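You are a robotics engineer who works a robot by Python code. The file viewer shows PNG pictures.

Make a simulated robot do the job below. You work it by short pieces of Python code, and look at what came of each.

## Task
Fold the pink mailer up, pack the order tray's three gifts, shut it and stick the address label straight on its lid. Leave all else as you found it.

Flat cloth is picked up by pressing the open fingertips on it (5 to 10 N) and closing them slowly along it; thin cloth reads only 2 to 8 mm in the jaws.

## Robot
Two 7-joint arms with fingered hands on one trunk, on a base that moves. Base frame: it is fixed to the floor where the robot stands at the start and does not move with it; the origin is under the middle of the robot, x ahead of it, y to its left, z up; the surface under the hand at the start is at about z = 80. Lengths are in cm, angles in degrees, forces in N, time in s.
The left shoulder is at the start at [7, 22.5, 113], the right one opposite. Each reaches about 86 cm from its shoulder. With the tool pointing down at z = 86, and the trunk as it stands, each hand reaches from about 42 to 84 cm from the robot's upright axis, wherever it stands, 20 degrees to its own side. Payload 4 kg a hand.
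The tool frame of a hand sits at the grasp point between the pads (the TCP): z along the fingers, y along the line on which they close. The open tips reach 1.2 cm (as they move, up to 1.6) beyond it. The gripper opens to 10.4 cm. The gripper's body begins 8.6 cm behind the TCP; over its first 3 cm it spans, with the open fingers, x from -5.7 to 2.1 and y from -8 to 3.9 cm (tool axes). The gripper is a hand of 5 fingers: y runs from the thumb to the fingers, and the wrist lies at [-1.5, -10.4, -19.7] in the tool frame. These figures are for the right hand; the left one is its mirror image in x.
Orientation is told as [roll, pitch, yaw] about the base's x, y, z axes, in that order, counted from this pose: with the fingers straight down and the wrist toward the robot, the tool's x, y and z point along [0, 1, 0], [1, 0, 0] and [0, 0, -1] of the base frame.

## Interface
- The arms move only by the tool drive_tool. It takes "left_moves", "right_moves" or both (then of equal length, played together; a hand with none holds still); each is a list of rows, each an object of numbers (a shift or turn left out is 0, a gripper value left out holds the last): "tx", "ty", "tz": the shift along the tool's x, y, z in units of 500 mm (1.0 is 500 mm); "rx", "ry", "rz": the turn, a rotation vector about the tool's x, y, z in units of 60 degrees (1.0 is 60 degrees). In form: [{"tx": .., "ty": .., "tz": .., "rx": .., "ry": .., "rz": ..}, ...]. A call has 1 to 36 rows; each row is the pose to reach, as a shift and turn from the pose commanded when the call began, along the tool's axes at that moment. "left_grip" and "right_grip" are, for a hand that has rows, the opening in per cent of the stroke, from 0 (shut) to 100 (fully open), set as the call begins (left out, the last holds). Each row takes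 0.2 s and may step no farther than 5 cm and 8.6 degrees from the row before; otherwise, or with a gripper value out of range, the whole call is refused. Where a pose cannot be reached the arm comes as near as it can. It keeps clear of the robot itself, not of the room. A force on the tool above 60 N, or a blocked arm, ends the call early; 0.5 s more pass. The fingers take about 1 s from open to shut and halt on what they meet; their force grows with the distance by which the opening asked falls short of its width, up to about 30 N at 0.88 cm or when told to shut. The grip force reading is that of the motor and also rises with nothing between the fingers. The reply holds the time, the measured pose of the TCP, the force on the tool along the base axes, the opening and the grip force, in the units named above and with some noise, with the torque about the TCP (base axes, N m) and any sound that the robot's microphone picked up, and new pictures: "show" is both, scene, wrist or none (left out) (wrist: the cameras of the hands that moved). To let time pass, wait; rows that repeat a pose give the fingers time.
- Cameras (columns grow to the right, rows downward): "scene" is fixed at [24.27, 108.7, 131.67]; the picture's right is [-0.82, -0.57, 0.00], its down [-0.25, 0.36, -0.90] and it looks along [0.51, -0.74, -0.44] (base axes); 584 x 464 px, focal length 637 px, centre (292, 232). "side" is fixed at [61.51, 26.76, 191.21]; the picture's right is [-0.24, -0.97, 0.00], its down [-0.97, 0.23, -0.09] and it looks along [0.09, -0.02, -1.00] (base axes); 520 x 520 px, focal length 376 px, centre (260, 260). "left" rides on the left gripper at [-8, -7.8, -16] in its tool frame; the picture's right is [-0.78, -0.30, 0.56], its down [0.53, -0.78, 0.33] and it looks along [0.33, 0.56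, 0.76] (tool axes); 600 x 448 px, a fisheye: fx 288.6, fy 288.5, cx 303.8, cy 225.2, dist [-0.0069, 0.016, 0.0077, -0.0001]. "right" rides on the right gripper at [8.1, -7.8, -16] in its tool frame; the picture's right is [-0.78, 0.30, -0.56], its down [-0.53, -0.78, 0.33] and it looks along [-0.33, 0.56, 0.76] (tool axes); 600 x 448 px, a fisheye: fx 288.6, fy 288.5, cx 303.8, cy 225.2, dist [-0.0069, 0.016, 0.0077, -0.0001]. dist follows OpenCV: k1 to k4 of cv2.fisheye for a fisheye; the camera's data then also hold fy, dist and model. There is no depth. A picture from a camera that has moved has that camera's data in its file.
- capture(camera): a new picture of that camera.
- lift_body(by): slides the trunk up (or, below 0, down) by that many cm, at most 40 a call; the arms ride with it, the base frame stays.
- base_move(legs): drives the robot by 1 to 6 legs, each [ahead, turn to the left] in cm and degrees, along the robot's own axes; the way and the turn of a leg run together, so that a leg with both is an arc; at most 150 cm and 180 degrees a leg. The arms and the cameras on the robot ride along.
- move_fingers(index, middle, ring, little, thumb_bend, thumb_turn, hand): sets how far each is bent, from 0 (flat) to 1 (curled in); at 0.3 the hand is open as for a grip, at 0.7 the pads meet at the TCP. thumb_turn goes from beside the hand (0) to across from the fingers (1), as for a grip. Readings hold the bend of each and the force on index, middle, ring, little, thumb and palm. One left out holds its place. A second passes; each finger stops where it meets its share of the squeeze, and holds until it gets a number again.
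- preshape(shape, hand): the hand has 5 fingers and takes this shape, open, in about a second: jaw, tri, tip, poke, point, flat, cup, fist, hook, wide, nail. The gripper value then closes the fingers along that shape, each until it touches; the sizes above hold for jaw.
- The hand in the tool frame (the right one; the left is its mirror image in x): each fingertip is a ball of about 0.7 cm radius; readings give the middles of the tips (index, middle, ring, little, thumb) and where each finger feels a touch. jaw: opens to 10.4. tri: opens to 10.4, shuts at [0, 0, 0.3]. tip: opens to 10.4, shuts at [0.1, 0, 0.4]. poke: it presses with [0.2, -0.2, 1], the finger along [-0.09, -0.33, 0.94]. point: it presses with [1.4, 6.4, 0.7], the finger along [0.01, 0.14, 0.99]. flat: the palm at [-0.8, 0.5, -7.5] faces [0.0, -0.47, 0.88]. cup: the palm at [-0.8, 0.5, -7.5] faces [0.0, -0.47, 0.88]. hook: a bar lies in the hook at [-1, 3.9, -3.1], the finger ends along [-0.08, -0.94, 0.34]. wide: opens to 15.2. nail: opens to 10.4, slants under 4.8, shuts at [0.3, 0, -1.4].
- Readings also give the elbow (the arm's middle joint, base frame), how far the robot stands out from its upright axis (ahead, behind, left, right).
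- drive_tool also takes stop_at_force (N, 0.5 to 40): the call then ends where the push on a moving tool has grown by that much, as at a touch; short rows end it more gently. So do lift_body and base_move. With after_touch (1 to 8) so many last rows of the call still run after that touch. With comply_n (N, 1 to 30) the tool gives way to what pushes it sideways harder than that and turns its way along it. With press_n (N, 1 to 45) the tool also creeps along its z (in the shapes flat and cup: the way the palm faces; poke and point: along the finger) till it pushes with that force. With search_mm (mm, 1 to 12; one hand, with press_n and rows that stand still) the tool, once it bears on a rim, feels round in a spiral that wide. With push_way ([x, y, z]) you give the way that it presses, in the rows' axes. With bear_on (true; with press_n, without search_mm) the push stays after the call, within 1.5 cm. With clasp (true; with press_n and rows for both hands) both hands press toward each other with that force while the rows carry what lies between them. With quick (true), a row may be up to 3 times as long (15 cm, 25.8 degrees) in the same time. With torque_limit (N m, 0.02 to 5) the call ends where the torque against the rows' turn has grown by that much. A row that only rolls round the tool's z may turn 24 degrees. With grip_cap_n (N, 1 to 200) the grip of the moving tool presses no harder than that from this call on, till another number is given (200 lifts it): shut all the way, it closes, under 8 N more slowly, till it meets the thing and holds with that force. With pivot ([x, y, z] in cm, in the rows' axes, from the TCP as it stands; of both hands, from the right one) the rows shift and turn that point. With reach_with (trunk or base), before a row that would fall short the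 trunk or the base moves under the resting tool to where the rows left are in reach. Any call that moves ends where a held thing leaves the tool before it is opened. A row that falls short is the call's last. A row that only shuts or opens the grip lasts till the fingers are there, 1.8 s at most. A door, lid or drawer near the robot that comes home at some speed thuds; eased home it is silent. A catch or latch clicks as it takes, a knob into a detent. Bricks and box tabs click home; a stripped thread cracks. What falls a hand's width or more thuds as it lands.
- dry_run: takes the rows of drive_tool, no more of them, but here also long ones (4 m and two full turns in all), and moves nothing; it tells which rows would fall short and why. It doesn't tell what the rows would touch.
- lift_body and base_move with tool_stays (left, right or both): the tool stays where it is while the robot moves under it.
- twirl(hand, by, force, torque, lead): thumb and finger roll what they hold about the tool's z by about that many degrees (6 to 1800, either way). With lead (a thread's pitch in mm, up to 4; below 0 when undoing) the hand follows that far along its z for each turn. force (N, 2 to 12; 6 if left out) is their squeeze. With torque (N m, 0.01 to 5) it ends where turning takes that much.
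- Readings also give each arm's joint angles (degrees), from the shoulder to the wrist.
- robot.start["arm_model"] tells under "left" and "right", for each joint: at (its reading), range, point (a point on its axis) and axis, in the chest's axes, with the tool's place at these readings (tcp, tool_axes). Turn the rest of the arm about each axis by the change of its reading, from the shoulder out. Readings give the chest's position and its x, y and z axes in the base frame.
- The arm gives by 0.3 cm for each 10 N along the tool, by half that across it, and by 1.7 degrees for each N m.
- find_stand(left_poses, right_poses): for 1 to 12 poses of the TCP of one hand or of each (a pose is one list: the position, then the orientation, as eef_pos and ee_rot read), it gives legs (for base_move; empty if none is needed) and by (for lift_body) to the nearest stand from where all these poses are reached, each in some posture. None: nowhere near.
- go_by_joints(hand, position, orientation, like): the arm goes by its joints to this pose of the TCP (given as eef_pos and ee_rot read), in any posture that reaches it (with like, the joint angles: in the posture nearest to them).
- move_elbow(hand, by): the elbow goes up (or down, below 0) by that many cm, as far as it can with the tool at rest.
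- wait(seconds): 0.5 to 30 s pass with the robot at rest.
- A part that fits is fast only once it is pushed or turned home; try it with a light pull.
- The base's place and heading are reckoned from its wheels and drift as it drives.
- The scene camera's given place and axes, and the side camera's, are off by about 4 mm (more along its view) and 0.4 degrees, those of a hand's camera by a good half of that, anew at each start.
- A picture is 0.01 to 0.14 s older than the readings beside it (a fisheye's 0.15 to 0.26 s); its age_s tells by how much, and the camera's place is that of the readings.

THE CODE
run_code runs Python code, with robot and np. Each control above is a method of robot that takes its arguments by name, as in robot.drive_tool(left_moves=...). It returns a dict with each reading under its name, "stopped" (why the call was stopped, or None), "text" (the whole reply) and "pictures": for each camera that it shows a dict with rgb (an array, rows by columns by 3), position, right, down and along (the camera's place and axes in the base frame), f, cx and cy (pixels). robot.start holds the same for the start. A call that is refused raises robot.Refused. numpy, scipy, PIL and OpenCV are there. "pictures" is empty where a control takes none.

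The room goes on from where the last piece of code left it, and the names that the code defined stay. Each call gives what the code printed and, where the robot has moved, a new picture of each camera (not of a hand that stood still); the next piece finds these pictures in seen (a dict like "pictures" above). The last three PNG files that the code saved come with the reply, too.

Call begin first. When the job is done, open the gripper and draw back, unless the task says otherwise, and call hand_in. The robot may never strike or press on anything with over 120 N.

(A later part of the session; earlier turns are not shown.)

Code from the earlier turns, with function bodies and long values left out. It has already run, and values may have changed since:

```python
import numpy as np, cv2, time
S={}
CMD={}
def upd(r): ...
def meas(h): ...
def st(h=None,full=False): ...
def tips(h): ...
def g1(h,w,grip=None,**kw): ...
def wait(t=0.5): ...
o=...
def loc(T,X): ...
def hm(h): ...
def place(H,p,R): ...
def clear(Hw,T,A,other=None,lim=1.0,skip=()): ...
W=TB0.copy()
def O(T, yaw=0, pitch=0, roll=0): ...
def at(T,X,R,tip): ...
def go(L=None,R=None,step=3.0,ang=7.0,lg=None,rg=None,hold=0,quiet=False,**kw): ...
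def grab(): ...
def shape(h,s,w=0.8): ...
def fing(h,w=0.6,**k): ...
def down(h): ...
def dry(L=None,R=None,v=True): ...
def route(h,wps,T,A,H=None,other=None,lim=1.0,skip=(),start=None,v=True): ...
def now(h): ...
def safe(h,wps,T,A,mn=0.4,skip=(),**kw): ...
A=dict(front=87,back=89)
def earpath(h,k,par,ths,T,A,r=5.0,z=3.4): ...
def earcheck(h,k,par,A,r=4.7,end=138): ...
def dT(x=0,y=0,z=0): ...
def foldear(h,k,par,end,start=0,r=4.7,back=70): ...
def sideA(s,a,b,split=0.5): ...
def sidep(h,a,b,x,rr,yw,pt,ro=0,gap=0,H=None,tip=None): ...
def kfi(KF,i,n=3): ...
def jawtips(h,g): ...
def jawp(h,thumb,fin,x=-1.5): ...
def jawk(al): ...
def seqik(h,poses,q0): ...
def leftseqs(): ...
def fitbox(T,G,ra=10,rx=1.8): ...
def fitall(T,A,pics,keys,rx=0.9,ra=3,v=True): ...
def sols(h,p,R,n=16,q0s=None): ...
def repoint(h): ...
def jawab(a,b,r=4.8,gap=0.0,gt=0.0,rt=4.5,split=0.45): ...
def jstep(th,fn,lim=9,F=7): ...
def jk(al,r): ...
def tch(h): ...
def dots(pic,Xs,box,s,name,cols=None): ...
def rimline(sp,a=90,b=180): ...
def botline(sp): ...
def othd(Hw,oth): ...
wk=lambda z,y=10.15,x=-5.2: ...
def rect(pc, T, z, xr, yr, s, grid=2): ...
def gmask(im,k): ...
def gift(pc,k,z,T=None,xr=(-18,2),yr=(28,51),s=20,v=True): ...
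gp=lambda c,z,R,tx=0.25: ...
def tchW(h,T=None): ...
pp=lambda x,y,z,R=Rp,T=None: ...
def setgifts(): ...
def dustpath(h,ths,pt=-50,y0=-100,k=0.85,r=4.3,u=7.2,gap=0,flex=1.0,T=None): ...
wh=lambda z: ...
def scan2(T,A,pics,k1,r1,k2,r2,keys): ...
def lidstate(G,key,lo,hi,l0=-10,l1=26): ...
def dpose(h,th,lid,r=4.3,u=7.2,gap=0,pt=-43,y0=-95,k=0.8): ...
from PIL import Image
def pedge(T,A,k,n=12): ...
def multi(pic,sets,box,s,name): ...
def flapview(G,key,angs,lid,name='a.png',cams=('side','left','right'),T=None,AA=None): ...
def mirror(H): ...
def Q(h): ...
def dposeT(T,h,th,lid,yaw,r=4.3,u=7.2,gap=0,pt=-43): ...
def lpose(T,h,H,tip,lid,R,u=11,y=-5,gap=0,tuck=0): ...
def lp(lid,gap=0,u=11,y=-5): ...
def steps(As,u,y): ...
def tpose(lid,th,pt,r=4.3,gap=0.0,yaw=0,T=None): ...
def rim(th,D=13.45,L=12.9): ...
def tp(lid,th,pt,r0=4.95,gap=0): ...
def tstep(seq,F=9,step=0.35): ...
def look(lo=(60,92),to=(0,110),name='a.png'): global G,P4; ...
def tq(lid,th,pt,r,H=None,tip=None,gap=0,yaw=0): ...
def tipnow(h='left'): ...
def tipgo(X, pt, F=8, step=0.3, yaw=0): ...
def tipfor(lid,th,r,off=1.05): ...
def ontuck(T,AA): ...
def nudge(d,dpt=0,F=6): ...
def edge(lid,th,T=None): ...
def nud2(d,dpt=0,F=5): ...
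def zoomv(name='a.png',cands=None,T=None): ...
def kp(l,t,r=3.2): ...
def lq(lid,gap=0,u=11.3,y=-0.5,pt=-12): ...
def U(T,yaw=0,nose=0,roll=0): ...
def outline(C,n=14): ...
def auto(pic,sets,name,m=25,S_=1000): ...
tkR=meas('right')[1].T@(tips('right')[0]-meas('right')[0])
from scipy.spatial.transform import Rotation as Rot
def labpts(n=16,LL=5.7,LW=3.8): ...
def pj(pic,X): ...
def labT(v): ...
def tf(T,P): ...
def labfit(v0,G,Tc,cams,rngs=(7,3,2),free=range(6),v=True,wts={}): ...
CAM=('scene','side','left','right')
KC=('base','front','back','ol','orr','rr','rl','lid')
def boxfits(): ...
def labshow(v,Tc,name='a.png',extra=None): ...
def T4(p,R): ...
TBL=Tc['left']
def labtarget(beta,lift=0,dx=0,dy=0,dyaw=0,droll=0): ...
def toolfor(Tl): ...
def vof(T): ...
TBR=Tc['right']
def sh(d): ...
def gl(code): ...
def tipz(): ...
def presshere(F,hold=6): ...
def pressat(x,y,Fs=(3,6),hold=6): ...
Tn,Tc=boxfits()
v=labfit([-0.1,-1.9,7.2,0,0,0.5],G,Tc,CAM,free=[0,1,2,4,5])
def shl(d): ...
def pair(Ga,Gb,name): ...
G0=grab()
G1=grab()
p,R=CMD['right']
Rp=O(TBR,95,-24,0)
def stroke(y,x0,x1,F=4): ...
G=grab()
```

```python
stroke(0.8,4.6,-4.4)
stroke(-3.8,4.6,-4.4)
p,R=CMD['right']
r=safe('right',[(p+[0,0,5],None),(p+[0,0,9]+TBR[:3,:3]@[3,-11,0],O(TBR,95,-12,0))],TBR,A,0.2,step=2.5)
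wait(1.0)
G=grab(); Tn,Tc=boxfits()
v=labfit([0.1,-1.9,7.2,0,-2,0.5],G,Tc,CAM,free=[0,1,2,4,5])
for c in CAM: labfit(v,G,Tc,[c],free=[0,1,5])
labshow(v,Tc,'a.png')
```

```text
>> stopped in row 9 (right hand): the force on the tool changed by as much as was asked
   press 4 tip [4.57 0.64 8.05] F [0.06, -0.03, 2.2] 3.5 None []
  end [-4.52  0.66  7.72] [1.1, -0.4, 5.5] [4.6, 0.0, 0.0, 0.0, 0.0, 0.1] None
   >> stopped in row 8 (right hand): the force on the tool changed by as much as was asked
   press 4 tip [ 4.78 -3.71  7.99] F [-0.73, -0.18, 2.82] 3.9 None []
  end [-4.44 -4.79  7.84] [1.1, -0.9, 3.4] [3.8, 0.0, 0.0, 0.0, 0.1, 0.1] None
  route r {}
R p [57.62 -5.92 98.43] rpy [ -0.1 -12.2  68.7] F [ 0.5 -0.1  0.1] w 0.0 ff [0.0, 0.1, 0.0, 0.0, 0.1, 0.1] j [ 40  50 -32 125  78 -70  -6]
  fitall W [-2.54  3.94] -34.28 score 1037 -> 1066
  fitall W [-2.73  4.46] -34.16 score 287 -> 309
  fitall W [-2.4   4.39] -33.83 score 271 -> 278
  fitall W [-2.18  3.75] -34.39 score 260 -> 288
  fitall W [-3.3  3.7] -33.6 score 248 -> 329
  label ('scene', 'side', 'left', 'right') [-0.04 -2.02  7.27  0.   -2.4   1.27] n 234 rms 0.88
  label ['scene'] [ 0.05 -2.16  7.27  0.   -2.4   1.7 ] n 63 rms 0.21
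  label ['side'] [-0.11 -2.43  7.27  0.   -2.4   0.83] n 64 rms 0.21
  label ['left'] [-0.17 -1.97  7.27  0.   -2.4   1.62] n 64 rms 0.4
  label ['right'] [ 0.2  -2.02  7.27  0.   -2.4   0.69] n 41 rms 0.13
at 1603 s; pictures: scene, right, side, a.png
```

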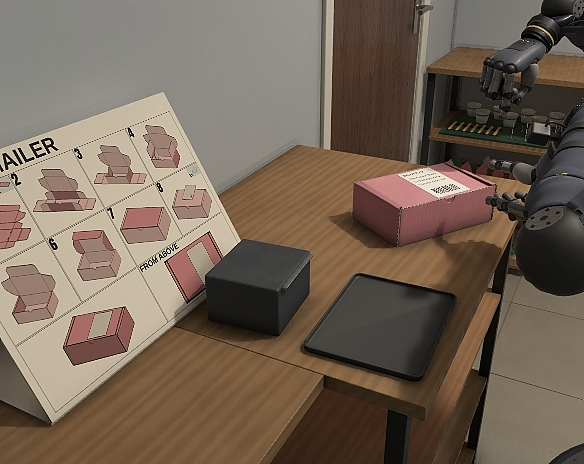

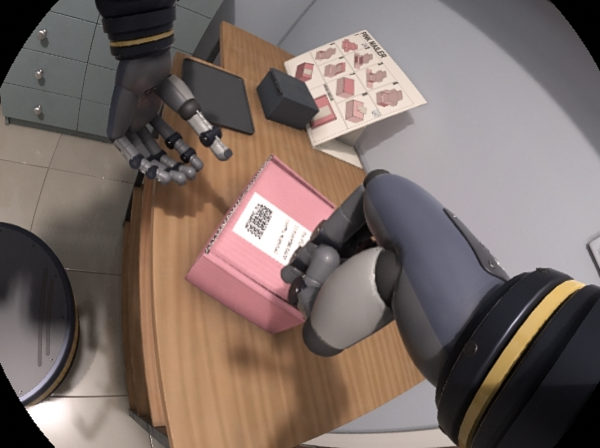

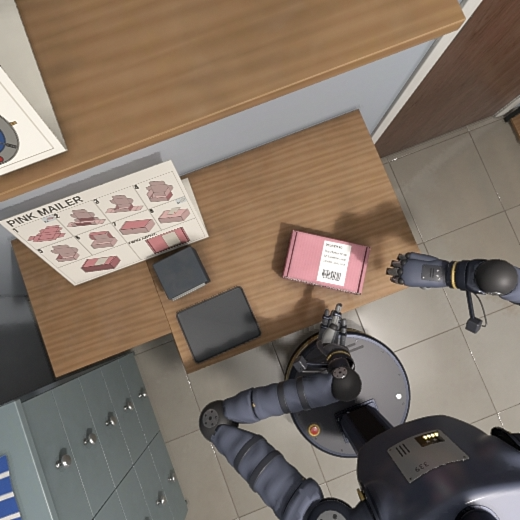

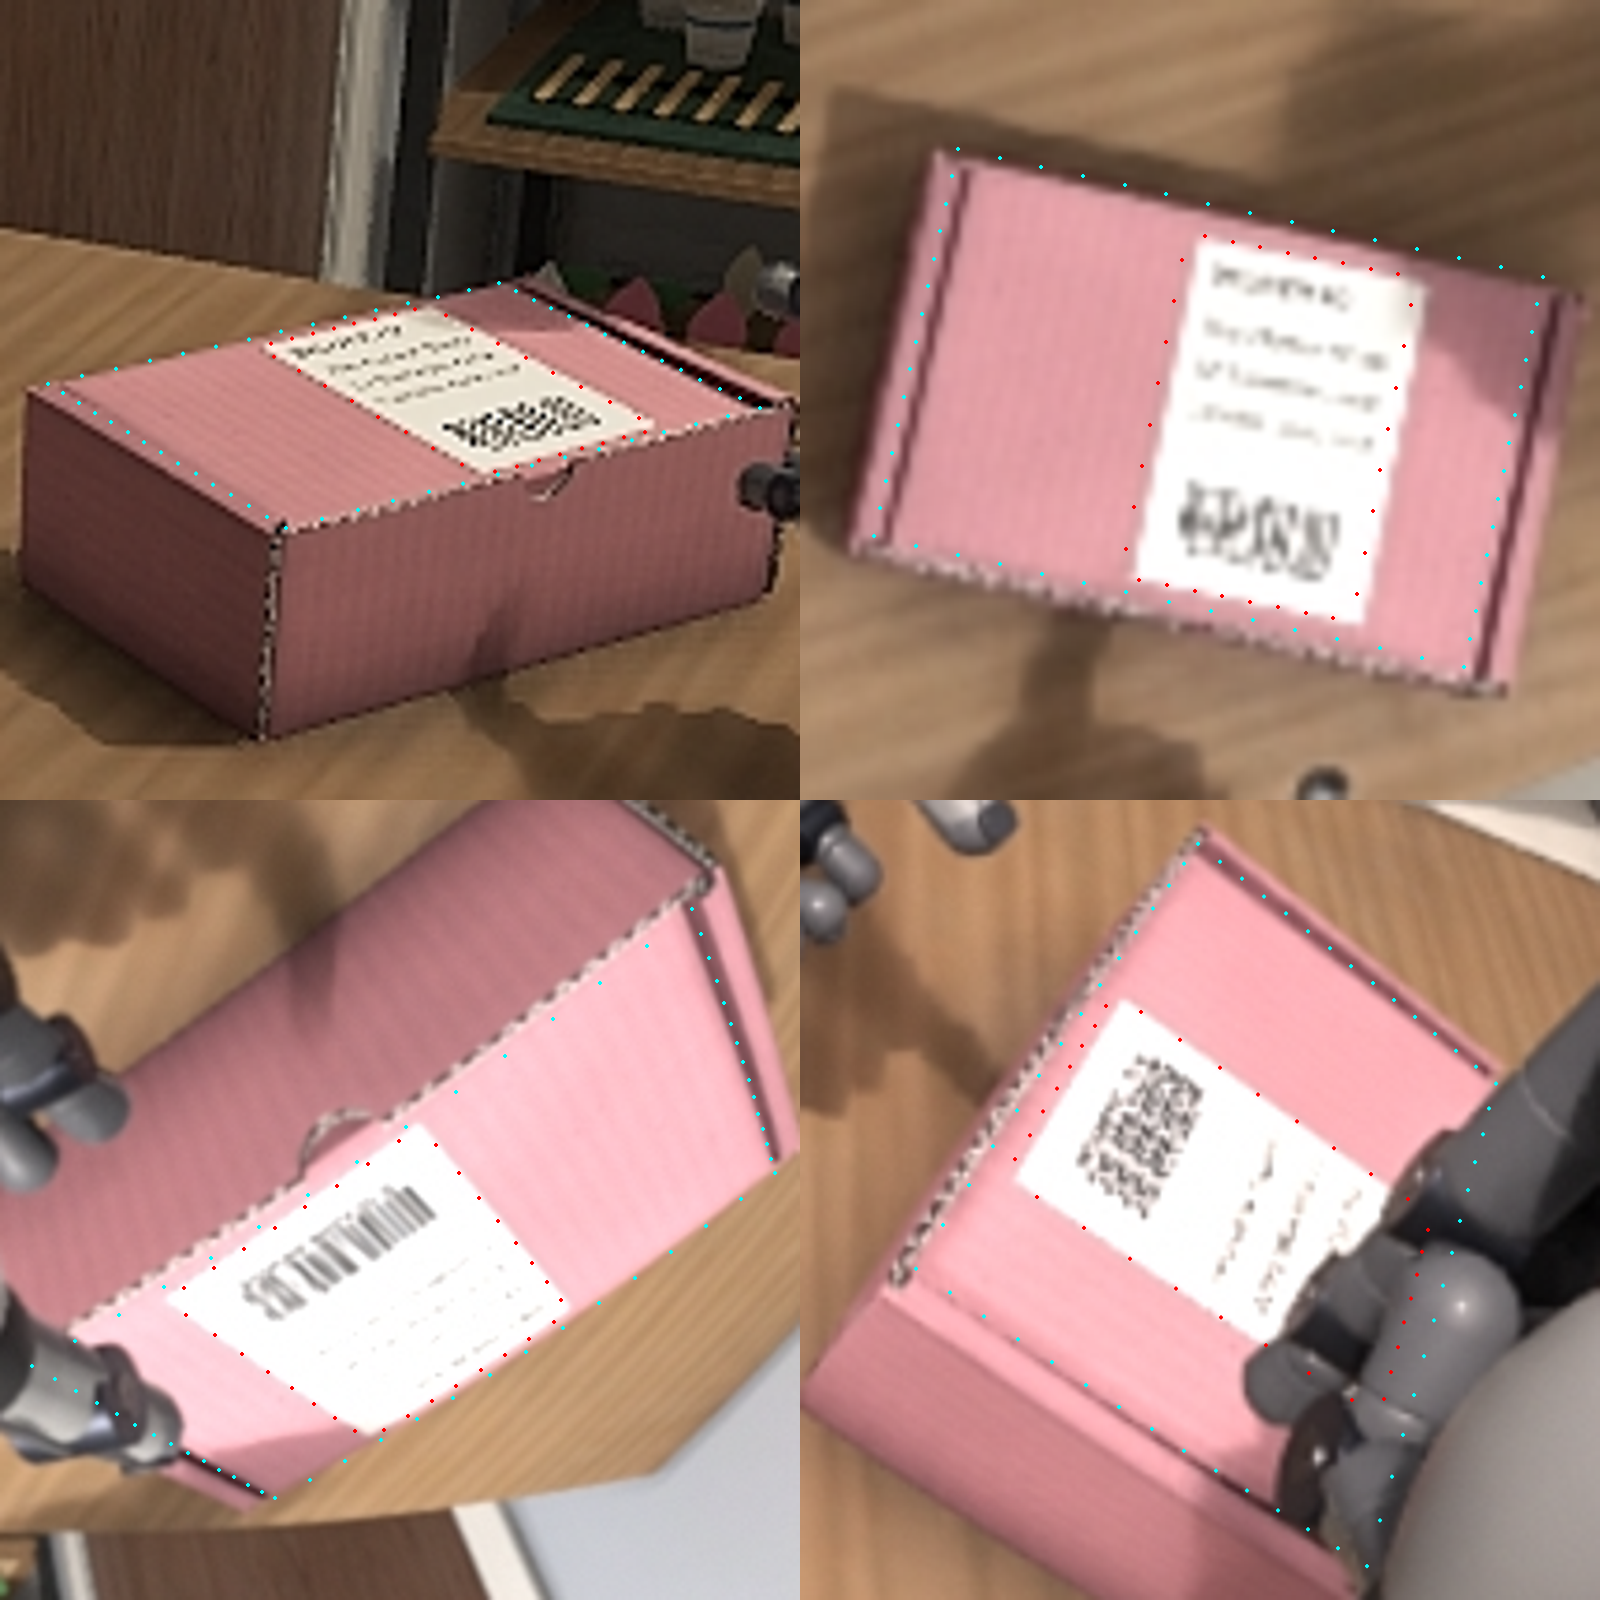

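```python
p,R=CMD['right']
r=safe('right',[(p+[-2,-8,8],None)],TBR,A,0.4,step=3)
p,R=CMD['left']
wl=[(p+[-1,3,6],R),(p+[0,14,16],O(TBL,20,-30,0) if False else R)]
print(dry(L=wl))
r=safe('left',wl,TBL,A,0.4,step=3)
shape('right','jaw'); shape('left','jaw')
r=go(L=(None,None),R=(None,None),hold=3,lg=100,rg=100,grip_cap_n=200)
wait(5)
G=grab()
P0=robot.start['pictures']
o=Image.new('RGB',(1800,1620))
for j,g in enumerate((P0,G)):
    o.paste(Image.fromarray(g['scene']['rgb']).resize((900,715)),(900*j,0))
    o.paste(Image.fromarray(g['side']['rgb']).resize((900,900)),(900*j,720))
o.save('a.png')
o=Image.new('RGB',(1800,900))
o.paste(Image.fromarray(G['scene']['rgb']).crop((340,120,510,290)).resize((900,900),Image.BICUBIC),(0,0))
o.paste(Image.fromarray(G['side']['rgb']).crop((270,205,380,315)).resize((900,900),Image.BICUBIC),(900,0)); o.save('b.png')
```

```text
route r {}
R p [ 55.69 -13.97 106.36] rpy [ -0.1 -12.2  68.7] F [0.5 0.2 0.1] w 0.0 ff [0.1, 0.0, 0.0, 0.0, 0.0, 0.0] j [ 41  64 -17 126  99 -74 -11]
  dry: left hand would fall short: row 2 (row 2: joint 4 at its end (1 is at the shoulder); short by 13.7 cm and 0.0 degrees; another posture of the arm reaches the last pose; with reach_with the robot looks for a place from which the rows are in reach)
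False
  route l {}
  dry: left hand would fall short: row 2 (row 2: joint 4 at its end (1 is at the shoulder); short by 13.7 cm and 0.0 degrees; another posture of the arm reaches the last pose; with reach_with the robot looks for a place from which the rows are in reach)
Traceback (most recent call last):
  File "code258", line 6, in <module>
    r=safe('left',wl,TBL,A,0.4,step=3)
  File "code26", line 19, in safe
    assert dry(**{h[0].upper():[(CMD[h][0] if p is None else p,CMD[h][1] if q is None else q) for p,q in ([wps] if isinstance(wps,tuple) else wps)]},v=False) or not dry(**{h[0].upper():[(CMD[h][0] if p is None else p,CMD[h][1] if q is None else q) for p,q in ([wps] if isinstance(wps,tuple) else wps)]}) and False,'reach'
           ^^^^^^^^^^^^^^^^^^^^^^^^^^^^^^^^^^^^^^^^^^^^^^^^^^^^^^^^^^^^^^^^^^^^^^^^^^^^^^^^^^^^^^^^^^^^^^^^^^^^^^^^^^^^^^^^^^^^^^^^^^^^^^^^^^^^^^^^^^^^^^^^^^^^^^^^^^^^^^^^^^^^^^^^^^^^^^^^^^^^^^^^^^^^^^^^^^^^^^^^^^^^^^^^^^^^^^^^^^^^^^^^^^^^^^^^^^^^^^^^^^^^^^^^^^^^^^^^^^^^^^^^^^^^^^^^^^^^^^^^^^^^^^^^^^^^^^^^^^^^^^
AssertionError: reach
at 1604 s; pictures: scene, right, side
```

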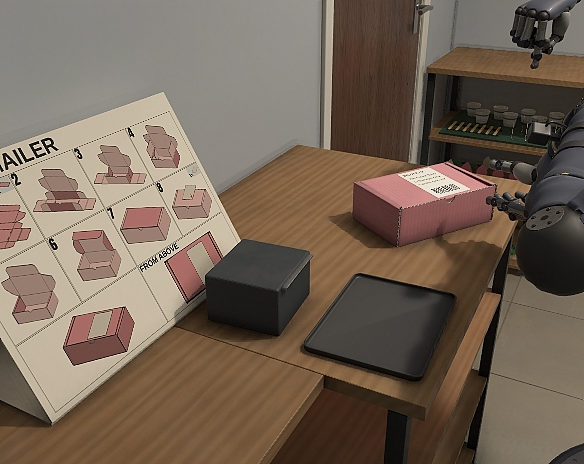

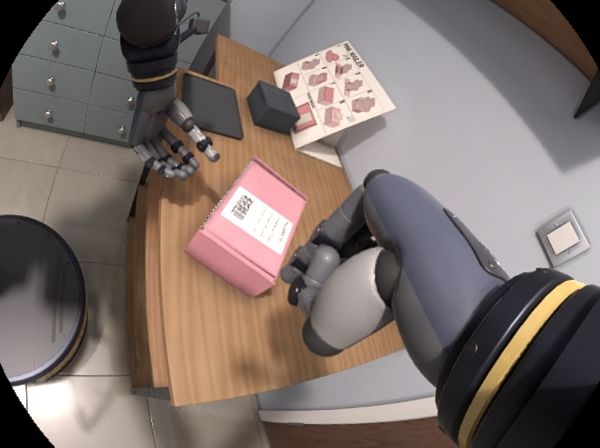

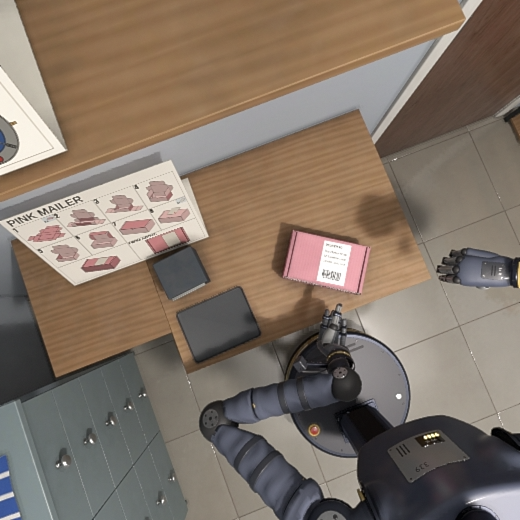

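```python
r=upd(robot.lift_body(by=18)); print(r['stopped'])
for h in ('left','right'): CMD[h]=meas(h)
shape('right','jaw'); shape('left','jaw')
r=go(L=(None,None),R=(None,None),hold=3,lg=100,rg=100,grip_cap_n=200)
wait(5)
G=grab()
P0=robot.start['pictures']
o=Image.new('RGB',(1800,1620))
for j,g in enumerate((P0,G)):
    o.paste(Image.fromarray(g['scene']['rgb']).resize((900,715)),(900*j,0))
    o.paste(Image.fromarray(g['side']['rgb']).resize((900,900)),(900*j,720))
o.save('a.png')
o=Image.new('RGB',(1800,900))
o.paste(Image.fromarray(G['scene']['rgb']).crop((340,120,510,290)).resize((900,900),Image.BICUBIC),(0,0))
o.paste(Image.fromarray(G['side']['rgb']).crop((270,205,380,315)).resize((900,900),Image.BICUBIC),(900,0)); o.save('b.png')
```

```text
None
L p [ 52.24  10.29 107.28] rpy [-15.5  66.3 139.2] F [ 0.3 -0.2  0.1] w 9.9 ff [0.1, 0.1, 0.0, 0.0, 0.1, 0.1] j [  50   34  -77  136   31  -94 -126]
R p [ 55.64 -13.85 124.35] rpy [  0.  -12.1  68.7] F [ 0.8  0.5 -0.5] w 10.35 ff [0.1, 0.0, 0.0, 0.0, 0.0, 0.0] j [ 41  64 -17 126  98 -75 -11]
at 1616 s; pictures: scene, right, left, side, a.png, b.png
```

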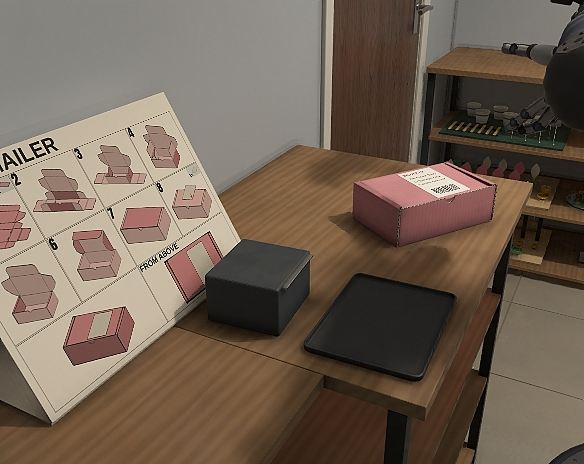

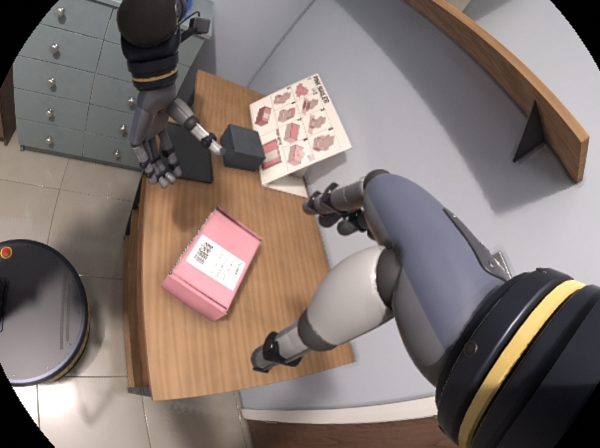

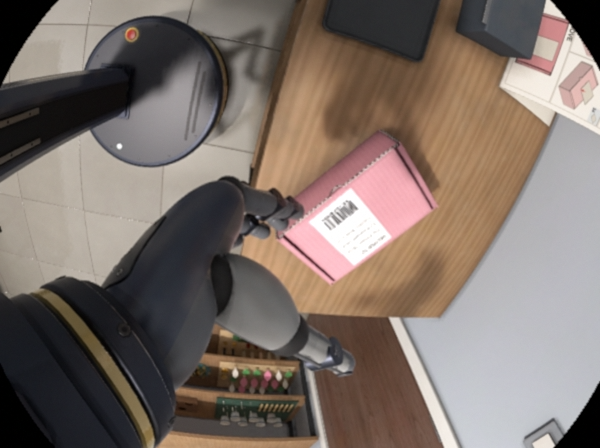

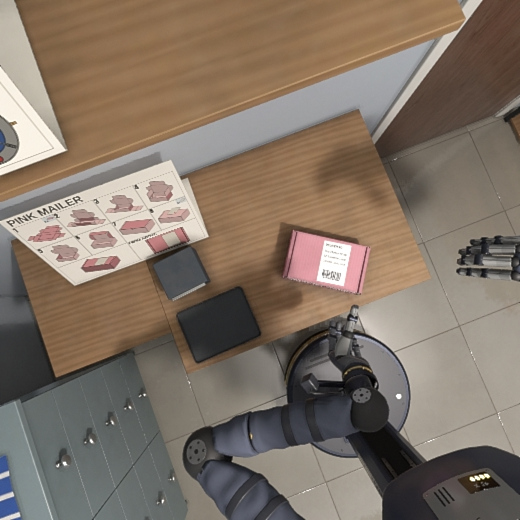

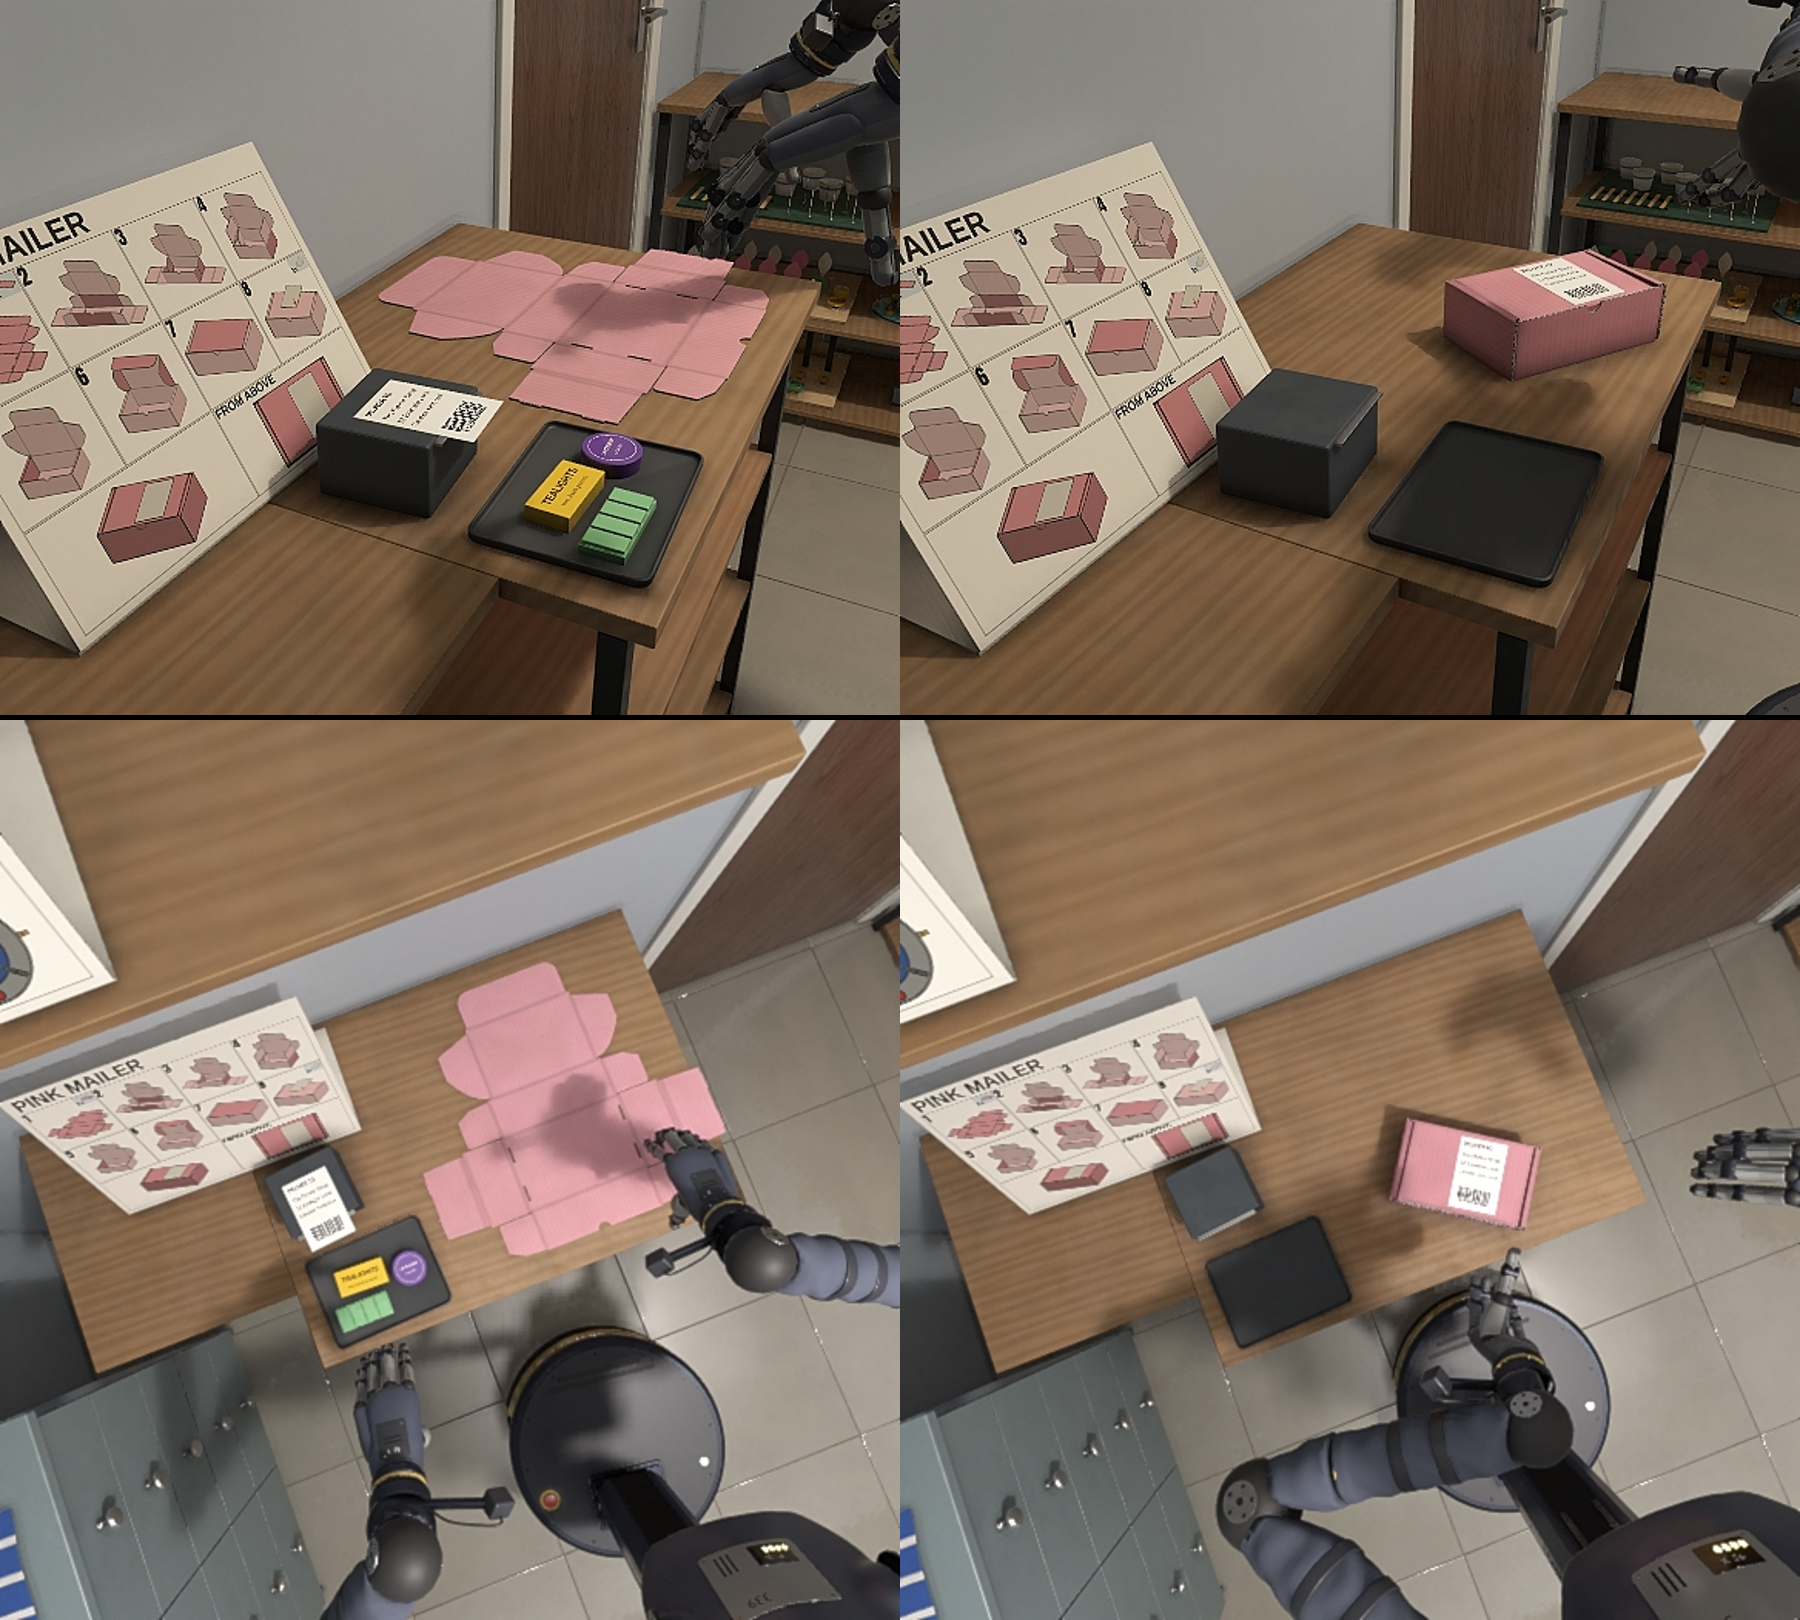

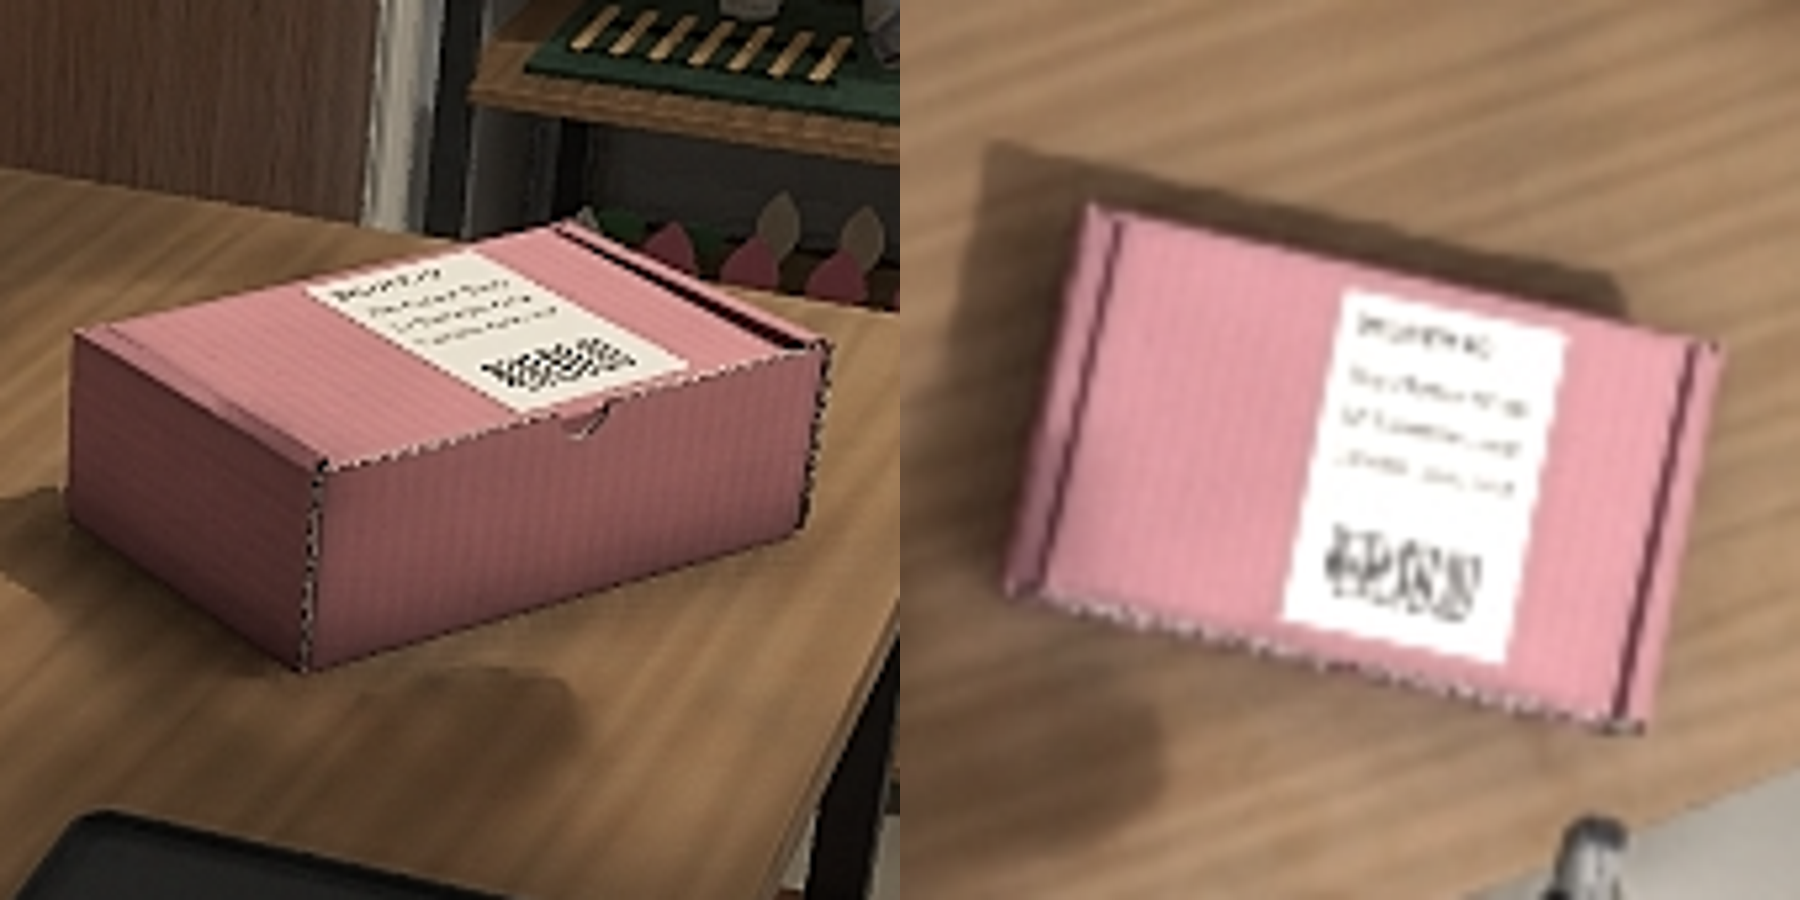

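```python
fing('left',index=0.69,middle=0.71,ring=0.71,little=0.72,thumb_bend=0.3)
print(S['left_bend'],S['left_fingertips'])
r=upd(robot.lift_body(by=-18)); print(r['stopped'])
for h in ('left','right'): CMD[h]=meas(h)
wait(0.5); st('left')
print(np.array([loc(TBL,t) for t in tips('left')]).round(2))
tix=np.array(S['left_fingertips'][0])
piv=np.array([0,6.3,0]); c0=np.array([-8.1,-8.3,4.6])
def arcp(th): return piv+Rot.from_euler('z',th,degrees=True).as_matrix()@(c0-piv)
Rl2=CMD['left'][1]
pre=[at(TBL,(-12,-8.3,6.5),Rl2,tix),at(TBL,(-9.2,-8.3,4.6),Rl2,tix)]
arc=[at(TBL,arcp(t),Rl2,tix) for t in range(0,31,5)]
print([arcp(t).round(1).tolist() for t in range(0,31,10)])
route('left',pre,TBL,A,other=now('right')); print(dry(L=pre+arc))
# clearance of the rest of the hand against the turned box
def turned(th):
    M=np.eye(4); M[:3,:3]=Rot.from_euler('z',th,degrees=True).as_matrix(); M[:3,3]=piv-M[:3,:3]@piv; return TBL@M
for t,q in zip(range(0,31,5),arc):
    print(t,[(round(d,2),k,str(l)) for d,k,l in clear(place(hm('left'),*q),turned(t),A,None,1.5,())][:6], loc(W,turned(t)[:3,3]).round(1))
```

```text
[0.69, 0.71, 0.71, 0.57, 0.3, 0.98] [[-0.65, 0.87, 0.39], [1.1, 0.47, 0.26], [2.65, 0.48, -0.13], [4.81, 2.14, -0.78], [-0.07, -5.96, 0.1]]
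None
L p [52.27 10.2  89.22] rpy [-15.5  66.3 139.2] F [-0.3  1.5 -0.6] w 5.3 ff [0.0, 0.1, 0.0, 0.0, 0.0, 0.1] j [  50   34  -77  136   30  -93 -126]
[[-14.08  -2.41   8.34]
 [-14.11  -4.22   8.58]
 [-14.43  -5.75   8.55]
 [-15.65  -7.68   7.24]
 [-11.69  -3.7   14.65]]
[[-8.1, -8.3, 4.6], [-5.4, -9.5, 4.6], [-2.6, -10.2, 4.6], [0.3, -10.4, 4.6]]
  route l {}
  dry: every row is in reach
True
0 [(0.62, 'front', 'ix3'), (0.66, 'front', 'mi3'), (0.73, 'efr', 'mi3'), (0.73, 'orr', 'mi3'), (1.03, 'ir', 'mi3'), (1.07, 'orr', 'ri3')] [-2.3  3.7  0. ]
5 [(0.62, 'front', 'ix3'), (0.82, 'front', 'mi3'), (0.87, 'orr', 'mi3'), (0.88, 'efr', 'mi3'), (1.17, 'tuck', 'ix3'), (1.19, 'ir', 'mi3')] [-1.8  3.4  0. ]
10 [(0.62, 'front', 'ix3'), (0.97, 'front', 'mi3'), (1.03, 'orr', 'mi3'), (1.04, 'efr', 'mi3'), (1.17, 'tuck', 'ix3'), (1.34, 'ir', 'mi3')] [-1.3  3.1  0. ]
15 [(0.62, 'front', 'ix3'), (1.13, 'front', 'mi3'), (1.17, 'tuck', 'ix3'), (1.18, 'orr', 'mi3'), (1.19, 'efr', 'mi3'), (1.5, 'ir', 'mi3')] [-0.8  2.9  0. ]
20 [(0.63, 'front', 'ix3'), (1.17, 'tuck', 'ix3'), (1.27, 'front', 'mi3'), (1.34, 'orr', 'mi3'), (1.35, 'efr', 'mi3')] [-0.3  2.8  0. ]
25 [(0.62, 'front', 'ix3'), (1.17, 'tuck', 'ix3'), (1.42, 'front', 'mi3'), (1.5, 'orr', 'mi3')] [0.2 2.7 0. ]
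30 [(0.62, 'front', 'ix3'), (1.17, 'tuck', 'ix3')] [0.8 2.6 0. ]
at 1622 s; pictures: scene, right, left, side
```

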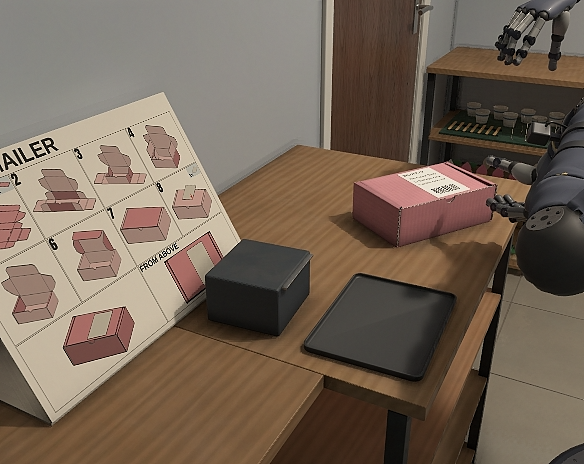

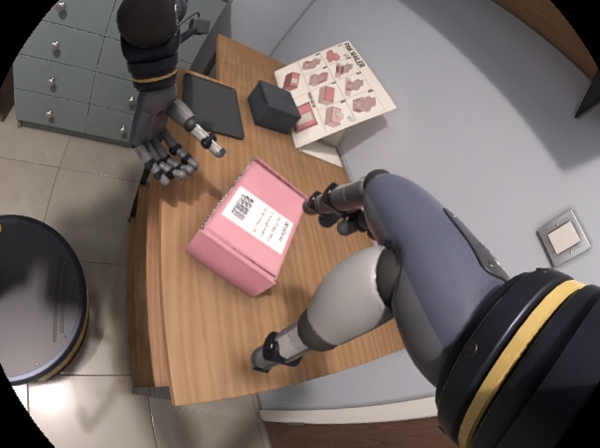

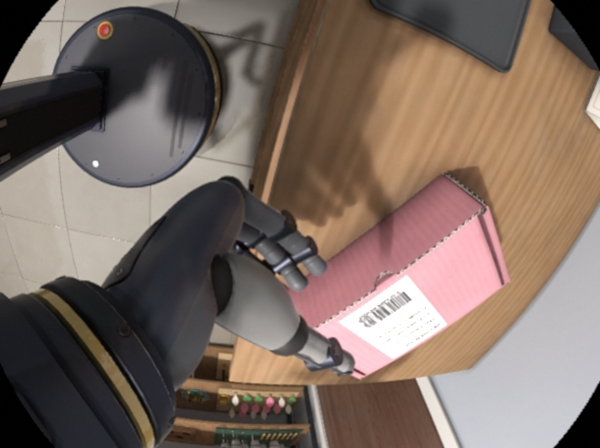

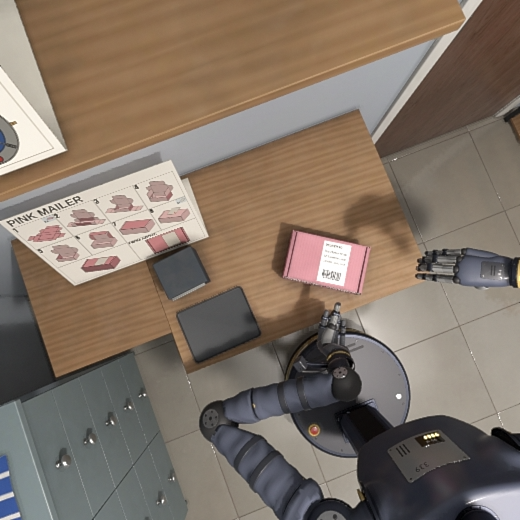

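```python
fing('left',little=0.72); print(S['left_bend'])
tix=np.array(S['left_fingertips'][0])
piv=np.array([0,6.8,0]); c0=np.array([-8.1,-7.5,4.6])
pre=[at(TBL,(-12,-7.5,6.5),Rl2,tix),at(TBL,(-9.2,-7.5,4.6),Rl2,tix)]
arc=[at(TBL,arcp(t),Rl2,tix) for t in range(0,36,5)]
r=safe('left',pre,TBL,A,0.5,step=1.5)
r=g1('left',arc[:4],step=0.3,stop_at_force=5)
print(r['stopped'],S['left_touch'])
G=grab()
Tq=fitall(turned(15),A,[G[c] for c in ('scene','side','left')],KC,1.5,6)
print(np.array([loc(Tq,t) for t in tips('left')]).round(2))
```

```text
[0.69, 0.71, 0.71, 0.72, 0.34, 0.98]
  route l {}
L p [54.49  3.47 85.37] rpy [-15.6  66.3 139.2] F [ 0.4 -0.2  0.2] w 5.3 ff [0.0, 0.0, 0.1, 0.1, 0.1, 0.1] j [  49   21  -82  123   24  -92 -124]
L p [58.27 -0.33 85.52] rpy [-15.5  66.3 139.2] F [-0.1  0.5  0.4] w 5.27 ff [0.0, 0.1, 0.0, 0.0, 0.0, 0.1] j [  52   14  -81  113   27  -90 -126]
None [None, [0.77, 0.22, 1.14], None, None, None]
  fitall W [-0.28  2.38] -23.36 score 682 -> 924
[[ -7.99  -7.94   4.67]
 [ -8.37  -9.72   4.89]
 [ -8.98 -11.17   4.85]
 [-10.55 -12.38   5.17]
 [ -5.97  -9.62  10.94]]
at 1629 s; pictures: scene, left, side
```

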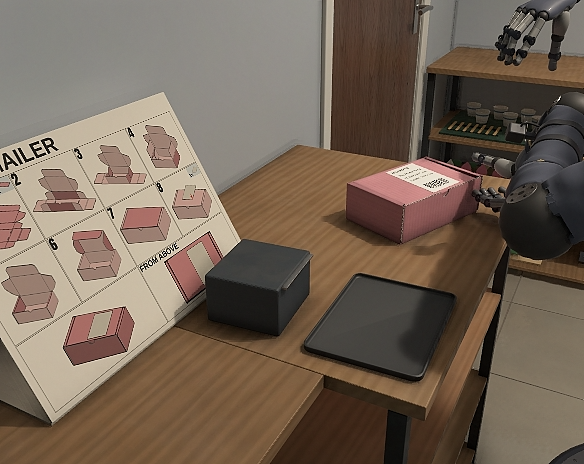

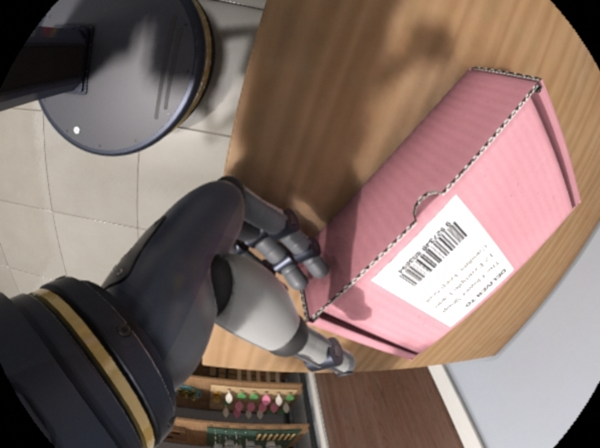

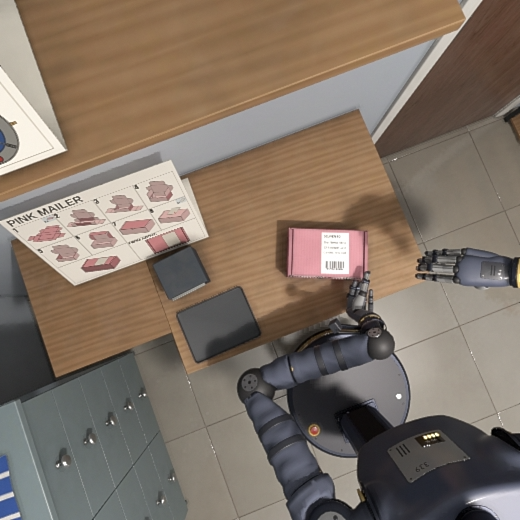

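```python
pc=P0['side']; u_,v_=332.2,250.5
d=np.array(pc['along'])+np.array(pc['right'])*(u_-pc['cx'])/pc['f']+np.array(pc['down'])*(v_-pc['cy'])/pc['f']
X=np.array(pc['position'])+d*(80.2-pc['position'][2])/d[2]; print('start centre',loc(W,X).round(1))
c1=loc(Tq,tips('left')[0]); c1[2]=4.6; piv1=np.array([0,10.5,0])
def arc1(th): return piv1+Rot.from_euler('z',th,degrees=True).as_matrix()@(c1-piv1)
arc=[at(Tq,arc1(t),Rl2,tix) for t in (4,8,12,15)]
assert dry(L=arc)
r=g1('left',arc,step=0.3,stop_at_force=5)
print(r['stopped'],S['left_touch'])
G=grab()
M=np.eye(4); M[:3,:3]=Rot.from_euler('z',15,degrees=True).as_matrix(); M[:3,3]=piv1-M[:3,:3]@piv1
Tq2=fitall(Tq@M,A,[G[c] for c in ('scene','side','left')],KC,1.5,6)
print(np.array([loc(Tq2,t) for t in tips('left')]).round(2))
```

```text
start centre [-0.3 -0.6  0.2]
  dry: every row is in reach
L p [62.77 -2.96 85.4 ] rpy [-15.5  66.4 139.2] F [-0.6  0.5  0.4] w 5.15 ff [0.0, 0.1, 0.0, 0.1, 0.1, 0.1] j [  54    8  -79  102   28  -86 -130]
None [None, [0.77, 0.22, 1.14], None, None, None]
  fitall W [2.74 1.91] -9.71 score 782 -> 933
[[ -8.01  -8.37   4.78]
 [ -8.89 -10.     4.77]
 [ -9.83 -11.26   4.73]
 [-11.64 -12.06   5.04]
 [ -6.55 -10.46  10.82]]
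at 1634 s; pictures: scene, left, side
```

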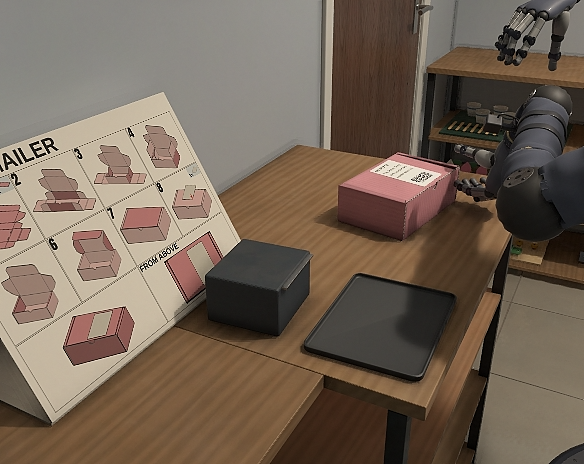

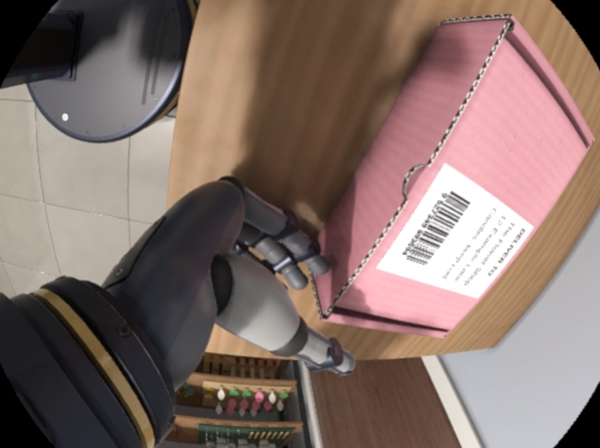

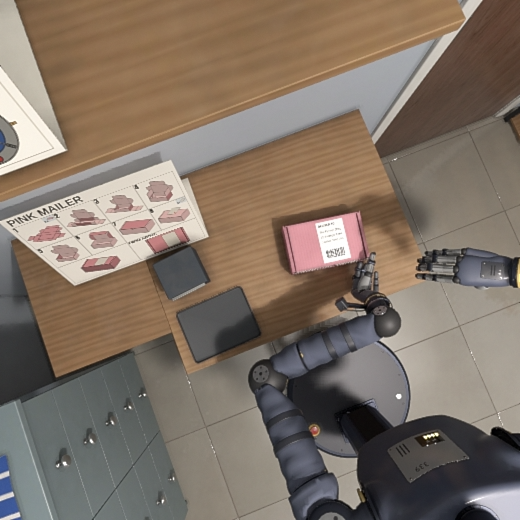

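```python
p,R=CMD['left']
wl=[(p+Tq2[:3,:3]@[-3,0,0.3],R),(np.array([53.0,7.0,89.5]),R)]
r=safe('left',wl,Tq2,A,-1,step=1.5)
r=upd(robot.lift_body(by=18)); print(r['stopped'])
for h in ('left','right'): CMD[h]=meas(h)
shape('left','jaw')
r=go(L=(None,None),R=(None,None),hold=3,lg=100,rg=100)
wait(8)
G=grab()
TB=Tq2; Tn,Tc=boxfits()
v=labfit([0.0,-2.0,7.25,0,-2,1],G,Tc,CAM,free=[0,1,2,4,5])
for c in CAM: labfit(v,G,Tc,[c],free=[0,1,5])
labshow(v,Tc,'a.png')
```

```text
route l {}
L p [52.92  6.98 89.48] rpy [-15.5  66.5 139.2] F [-0.5  0.3  0.6] w 5.32 ff [0.1, 0.0, 0.1, 0.0, 0.1, 0.0] j [  52   27  -78  133   30  -97 -125]
None
L p [ 52.94   7.06 107.44] rpy [-15.5  66.4 139.2] F [-0.5 -0.1  0.1] w 9.57 ff [0.1, 0.0, 0.0, 0.0, 0.0, 0.0] j [  51   27  -77  133   30  -97 -125]
R p [ 55.74 -13.8  124.54] rpy [  0.  -12.1  68.7] F [ 0.2 -0.2 -0.5] w 10.35 ff [0.0, 0.0, 0.0, 0.0, 0.1, 0.0] j [ 42  64 -17 126  99 -75 -10]
  fitall W [2.52 1.95] -9.71 score 1213 -> 1262
  fitall W [2.18 2.37] -10.05 score 311 -> 329
  fitall W [2.2  2.19] -9.94 score 272 -> 286
  fitall W [2.87 1.85] -9.83 score 374 -> 395
  fitall W [2.17 2.29] -9.71 score 304 -> 322
  label ('scene', 'side', 'left', 'right') [ 0.14 -1.95  7.2   0.   -2.48  1.17] n 256 rms 0.34
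  label ['scene'] [ 0.16 -2.    7.2   0.   -2.48  1.49] n 64 rms 0.24
  label ['side'] [ 0.2  -1.9   7.2   0.   -2.48  1.28] n 64 rms 0.16
  label ['left'] [ 0.07 -1.95  7.2   0.   -2.48  1.05] n 64 rms 0.41
  label ['right'] [ 0.15 -2.    7.2   0.   -2.48  0.85] n 64 rms 0.27
at 1650 s; pictures: scene, right, left, side, a.png
```

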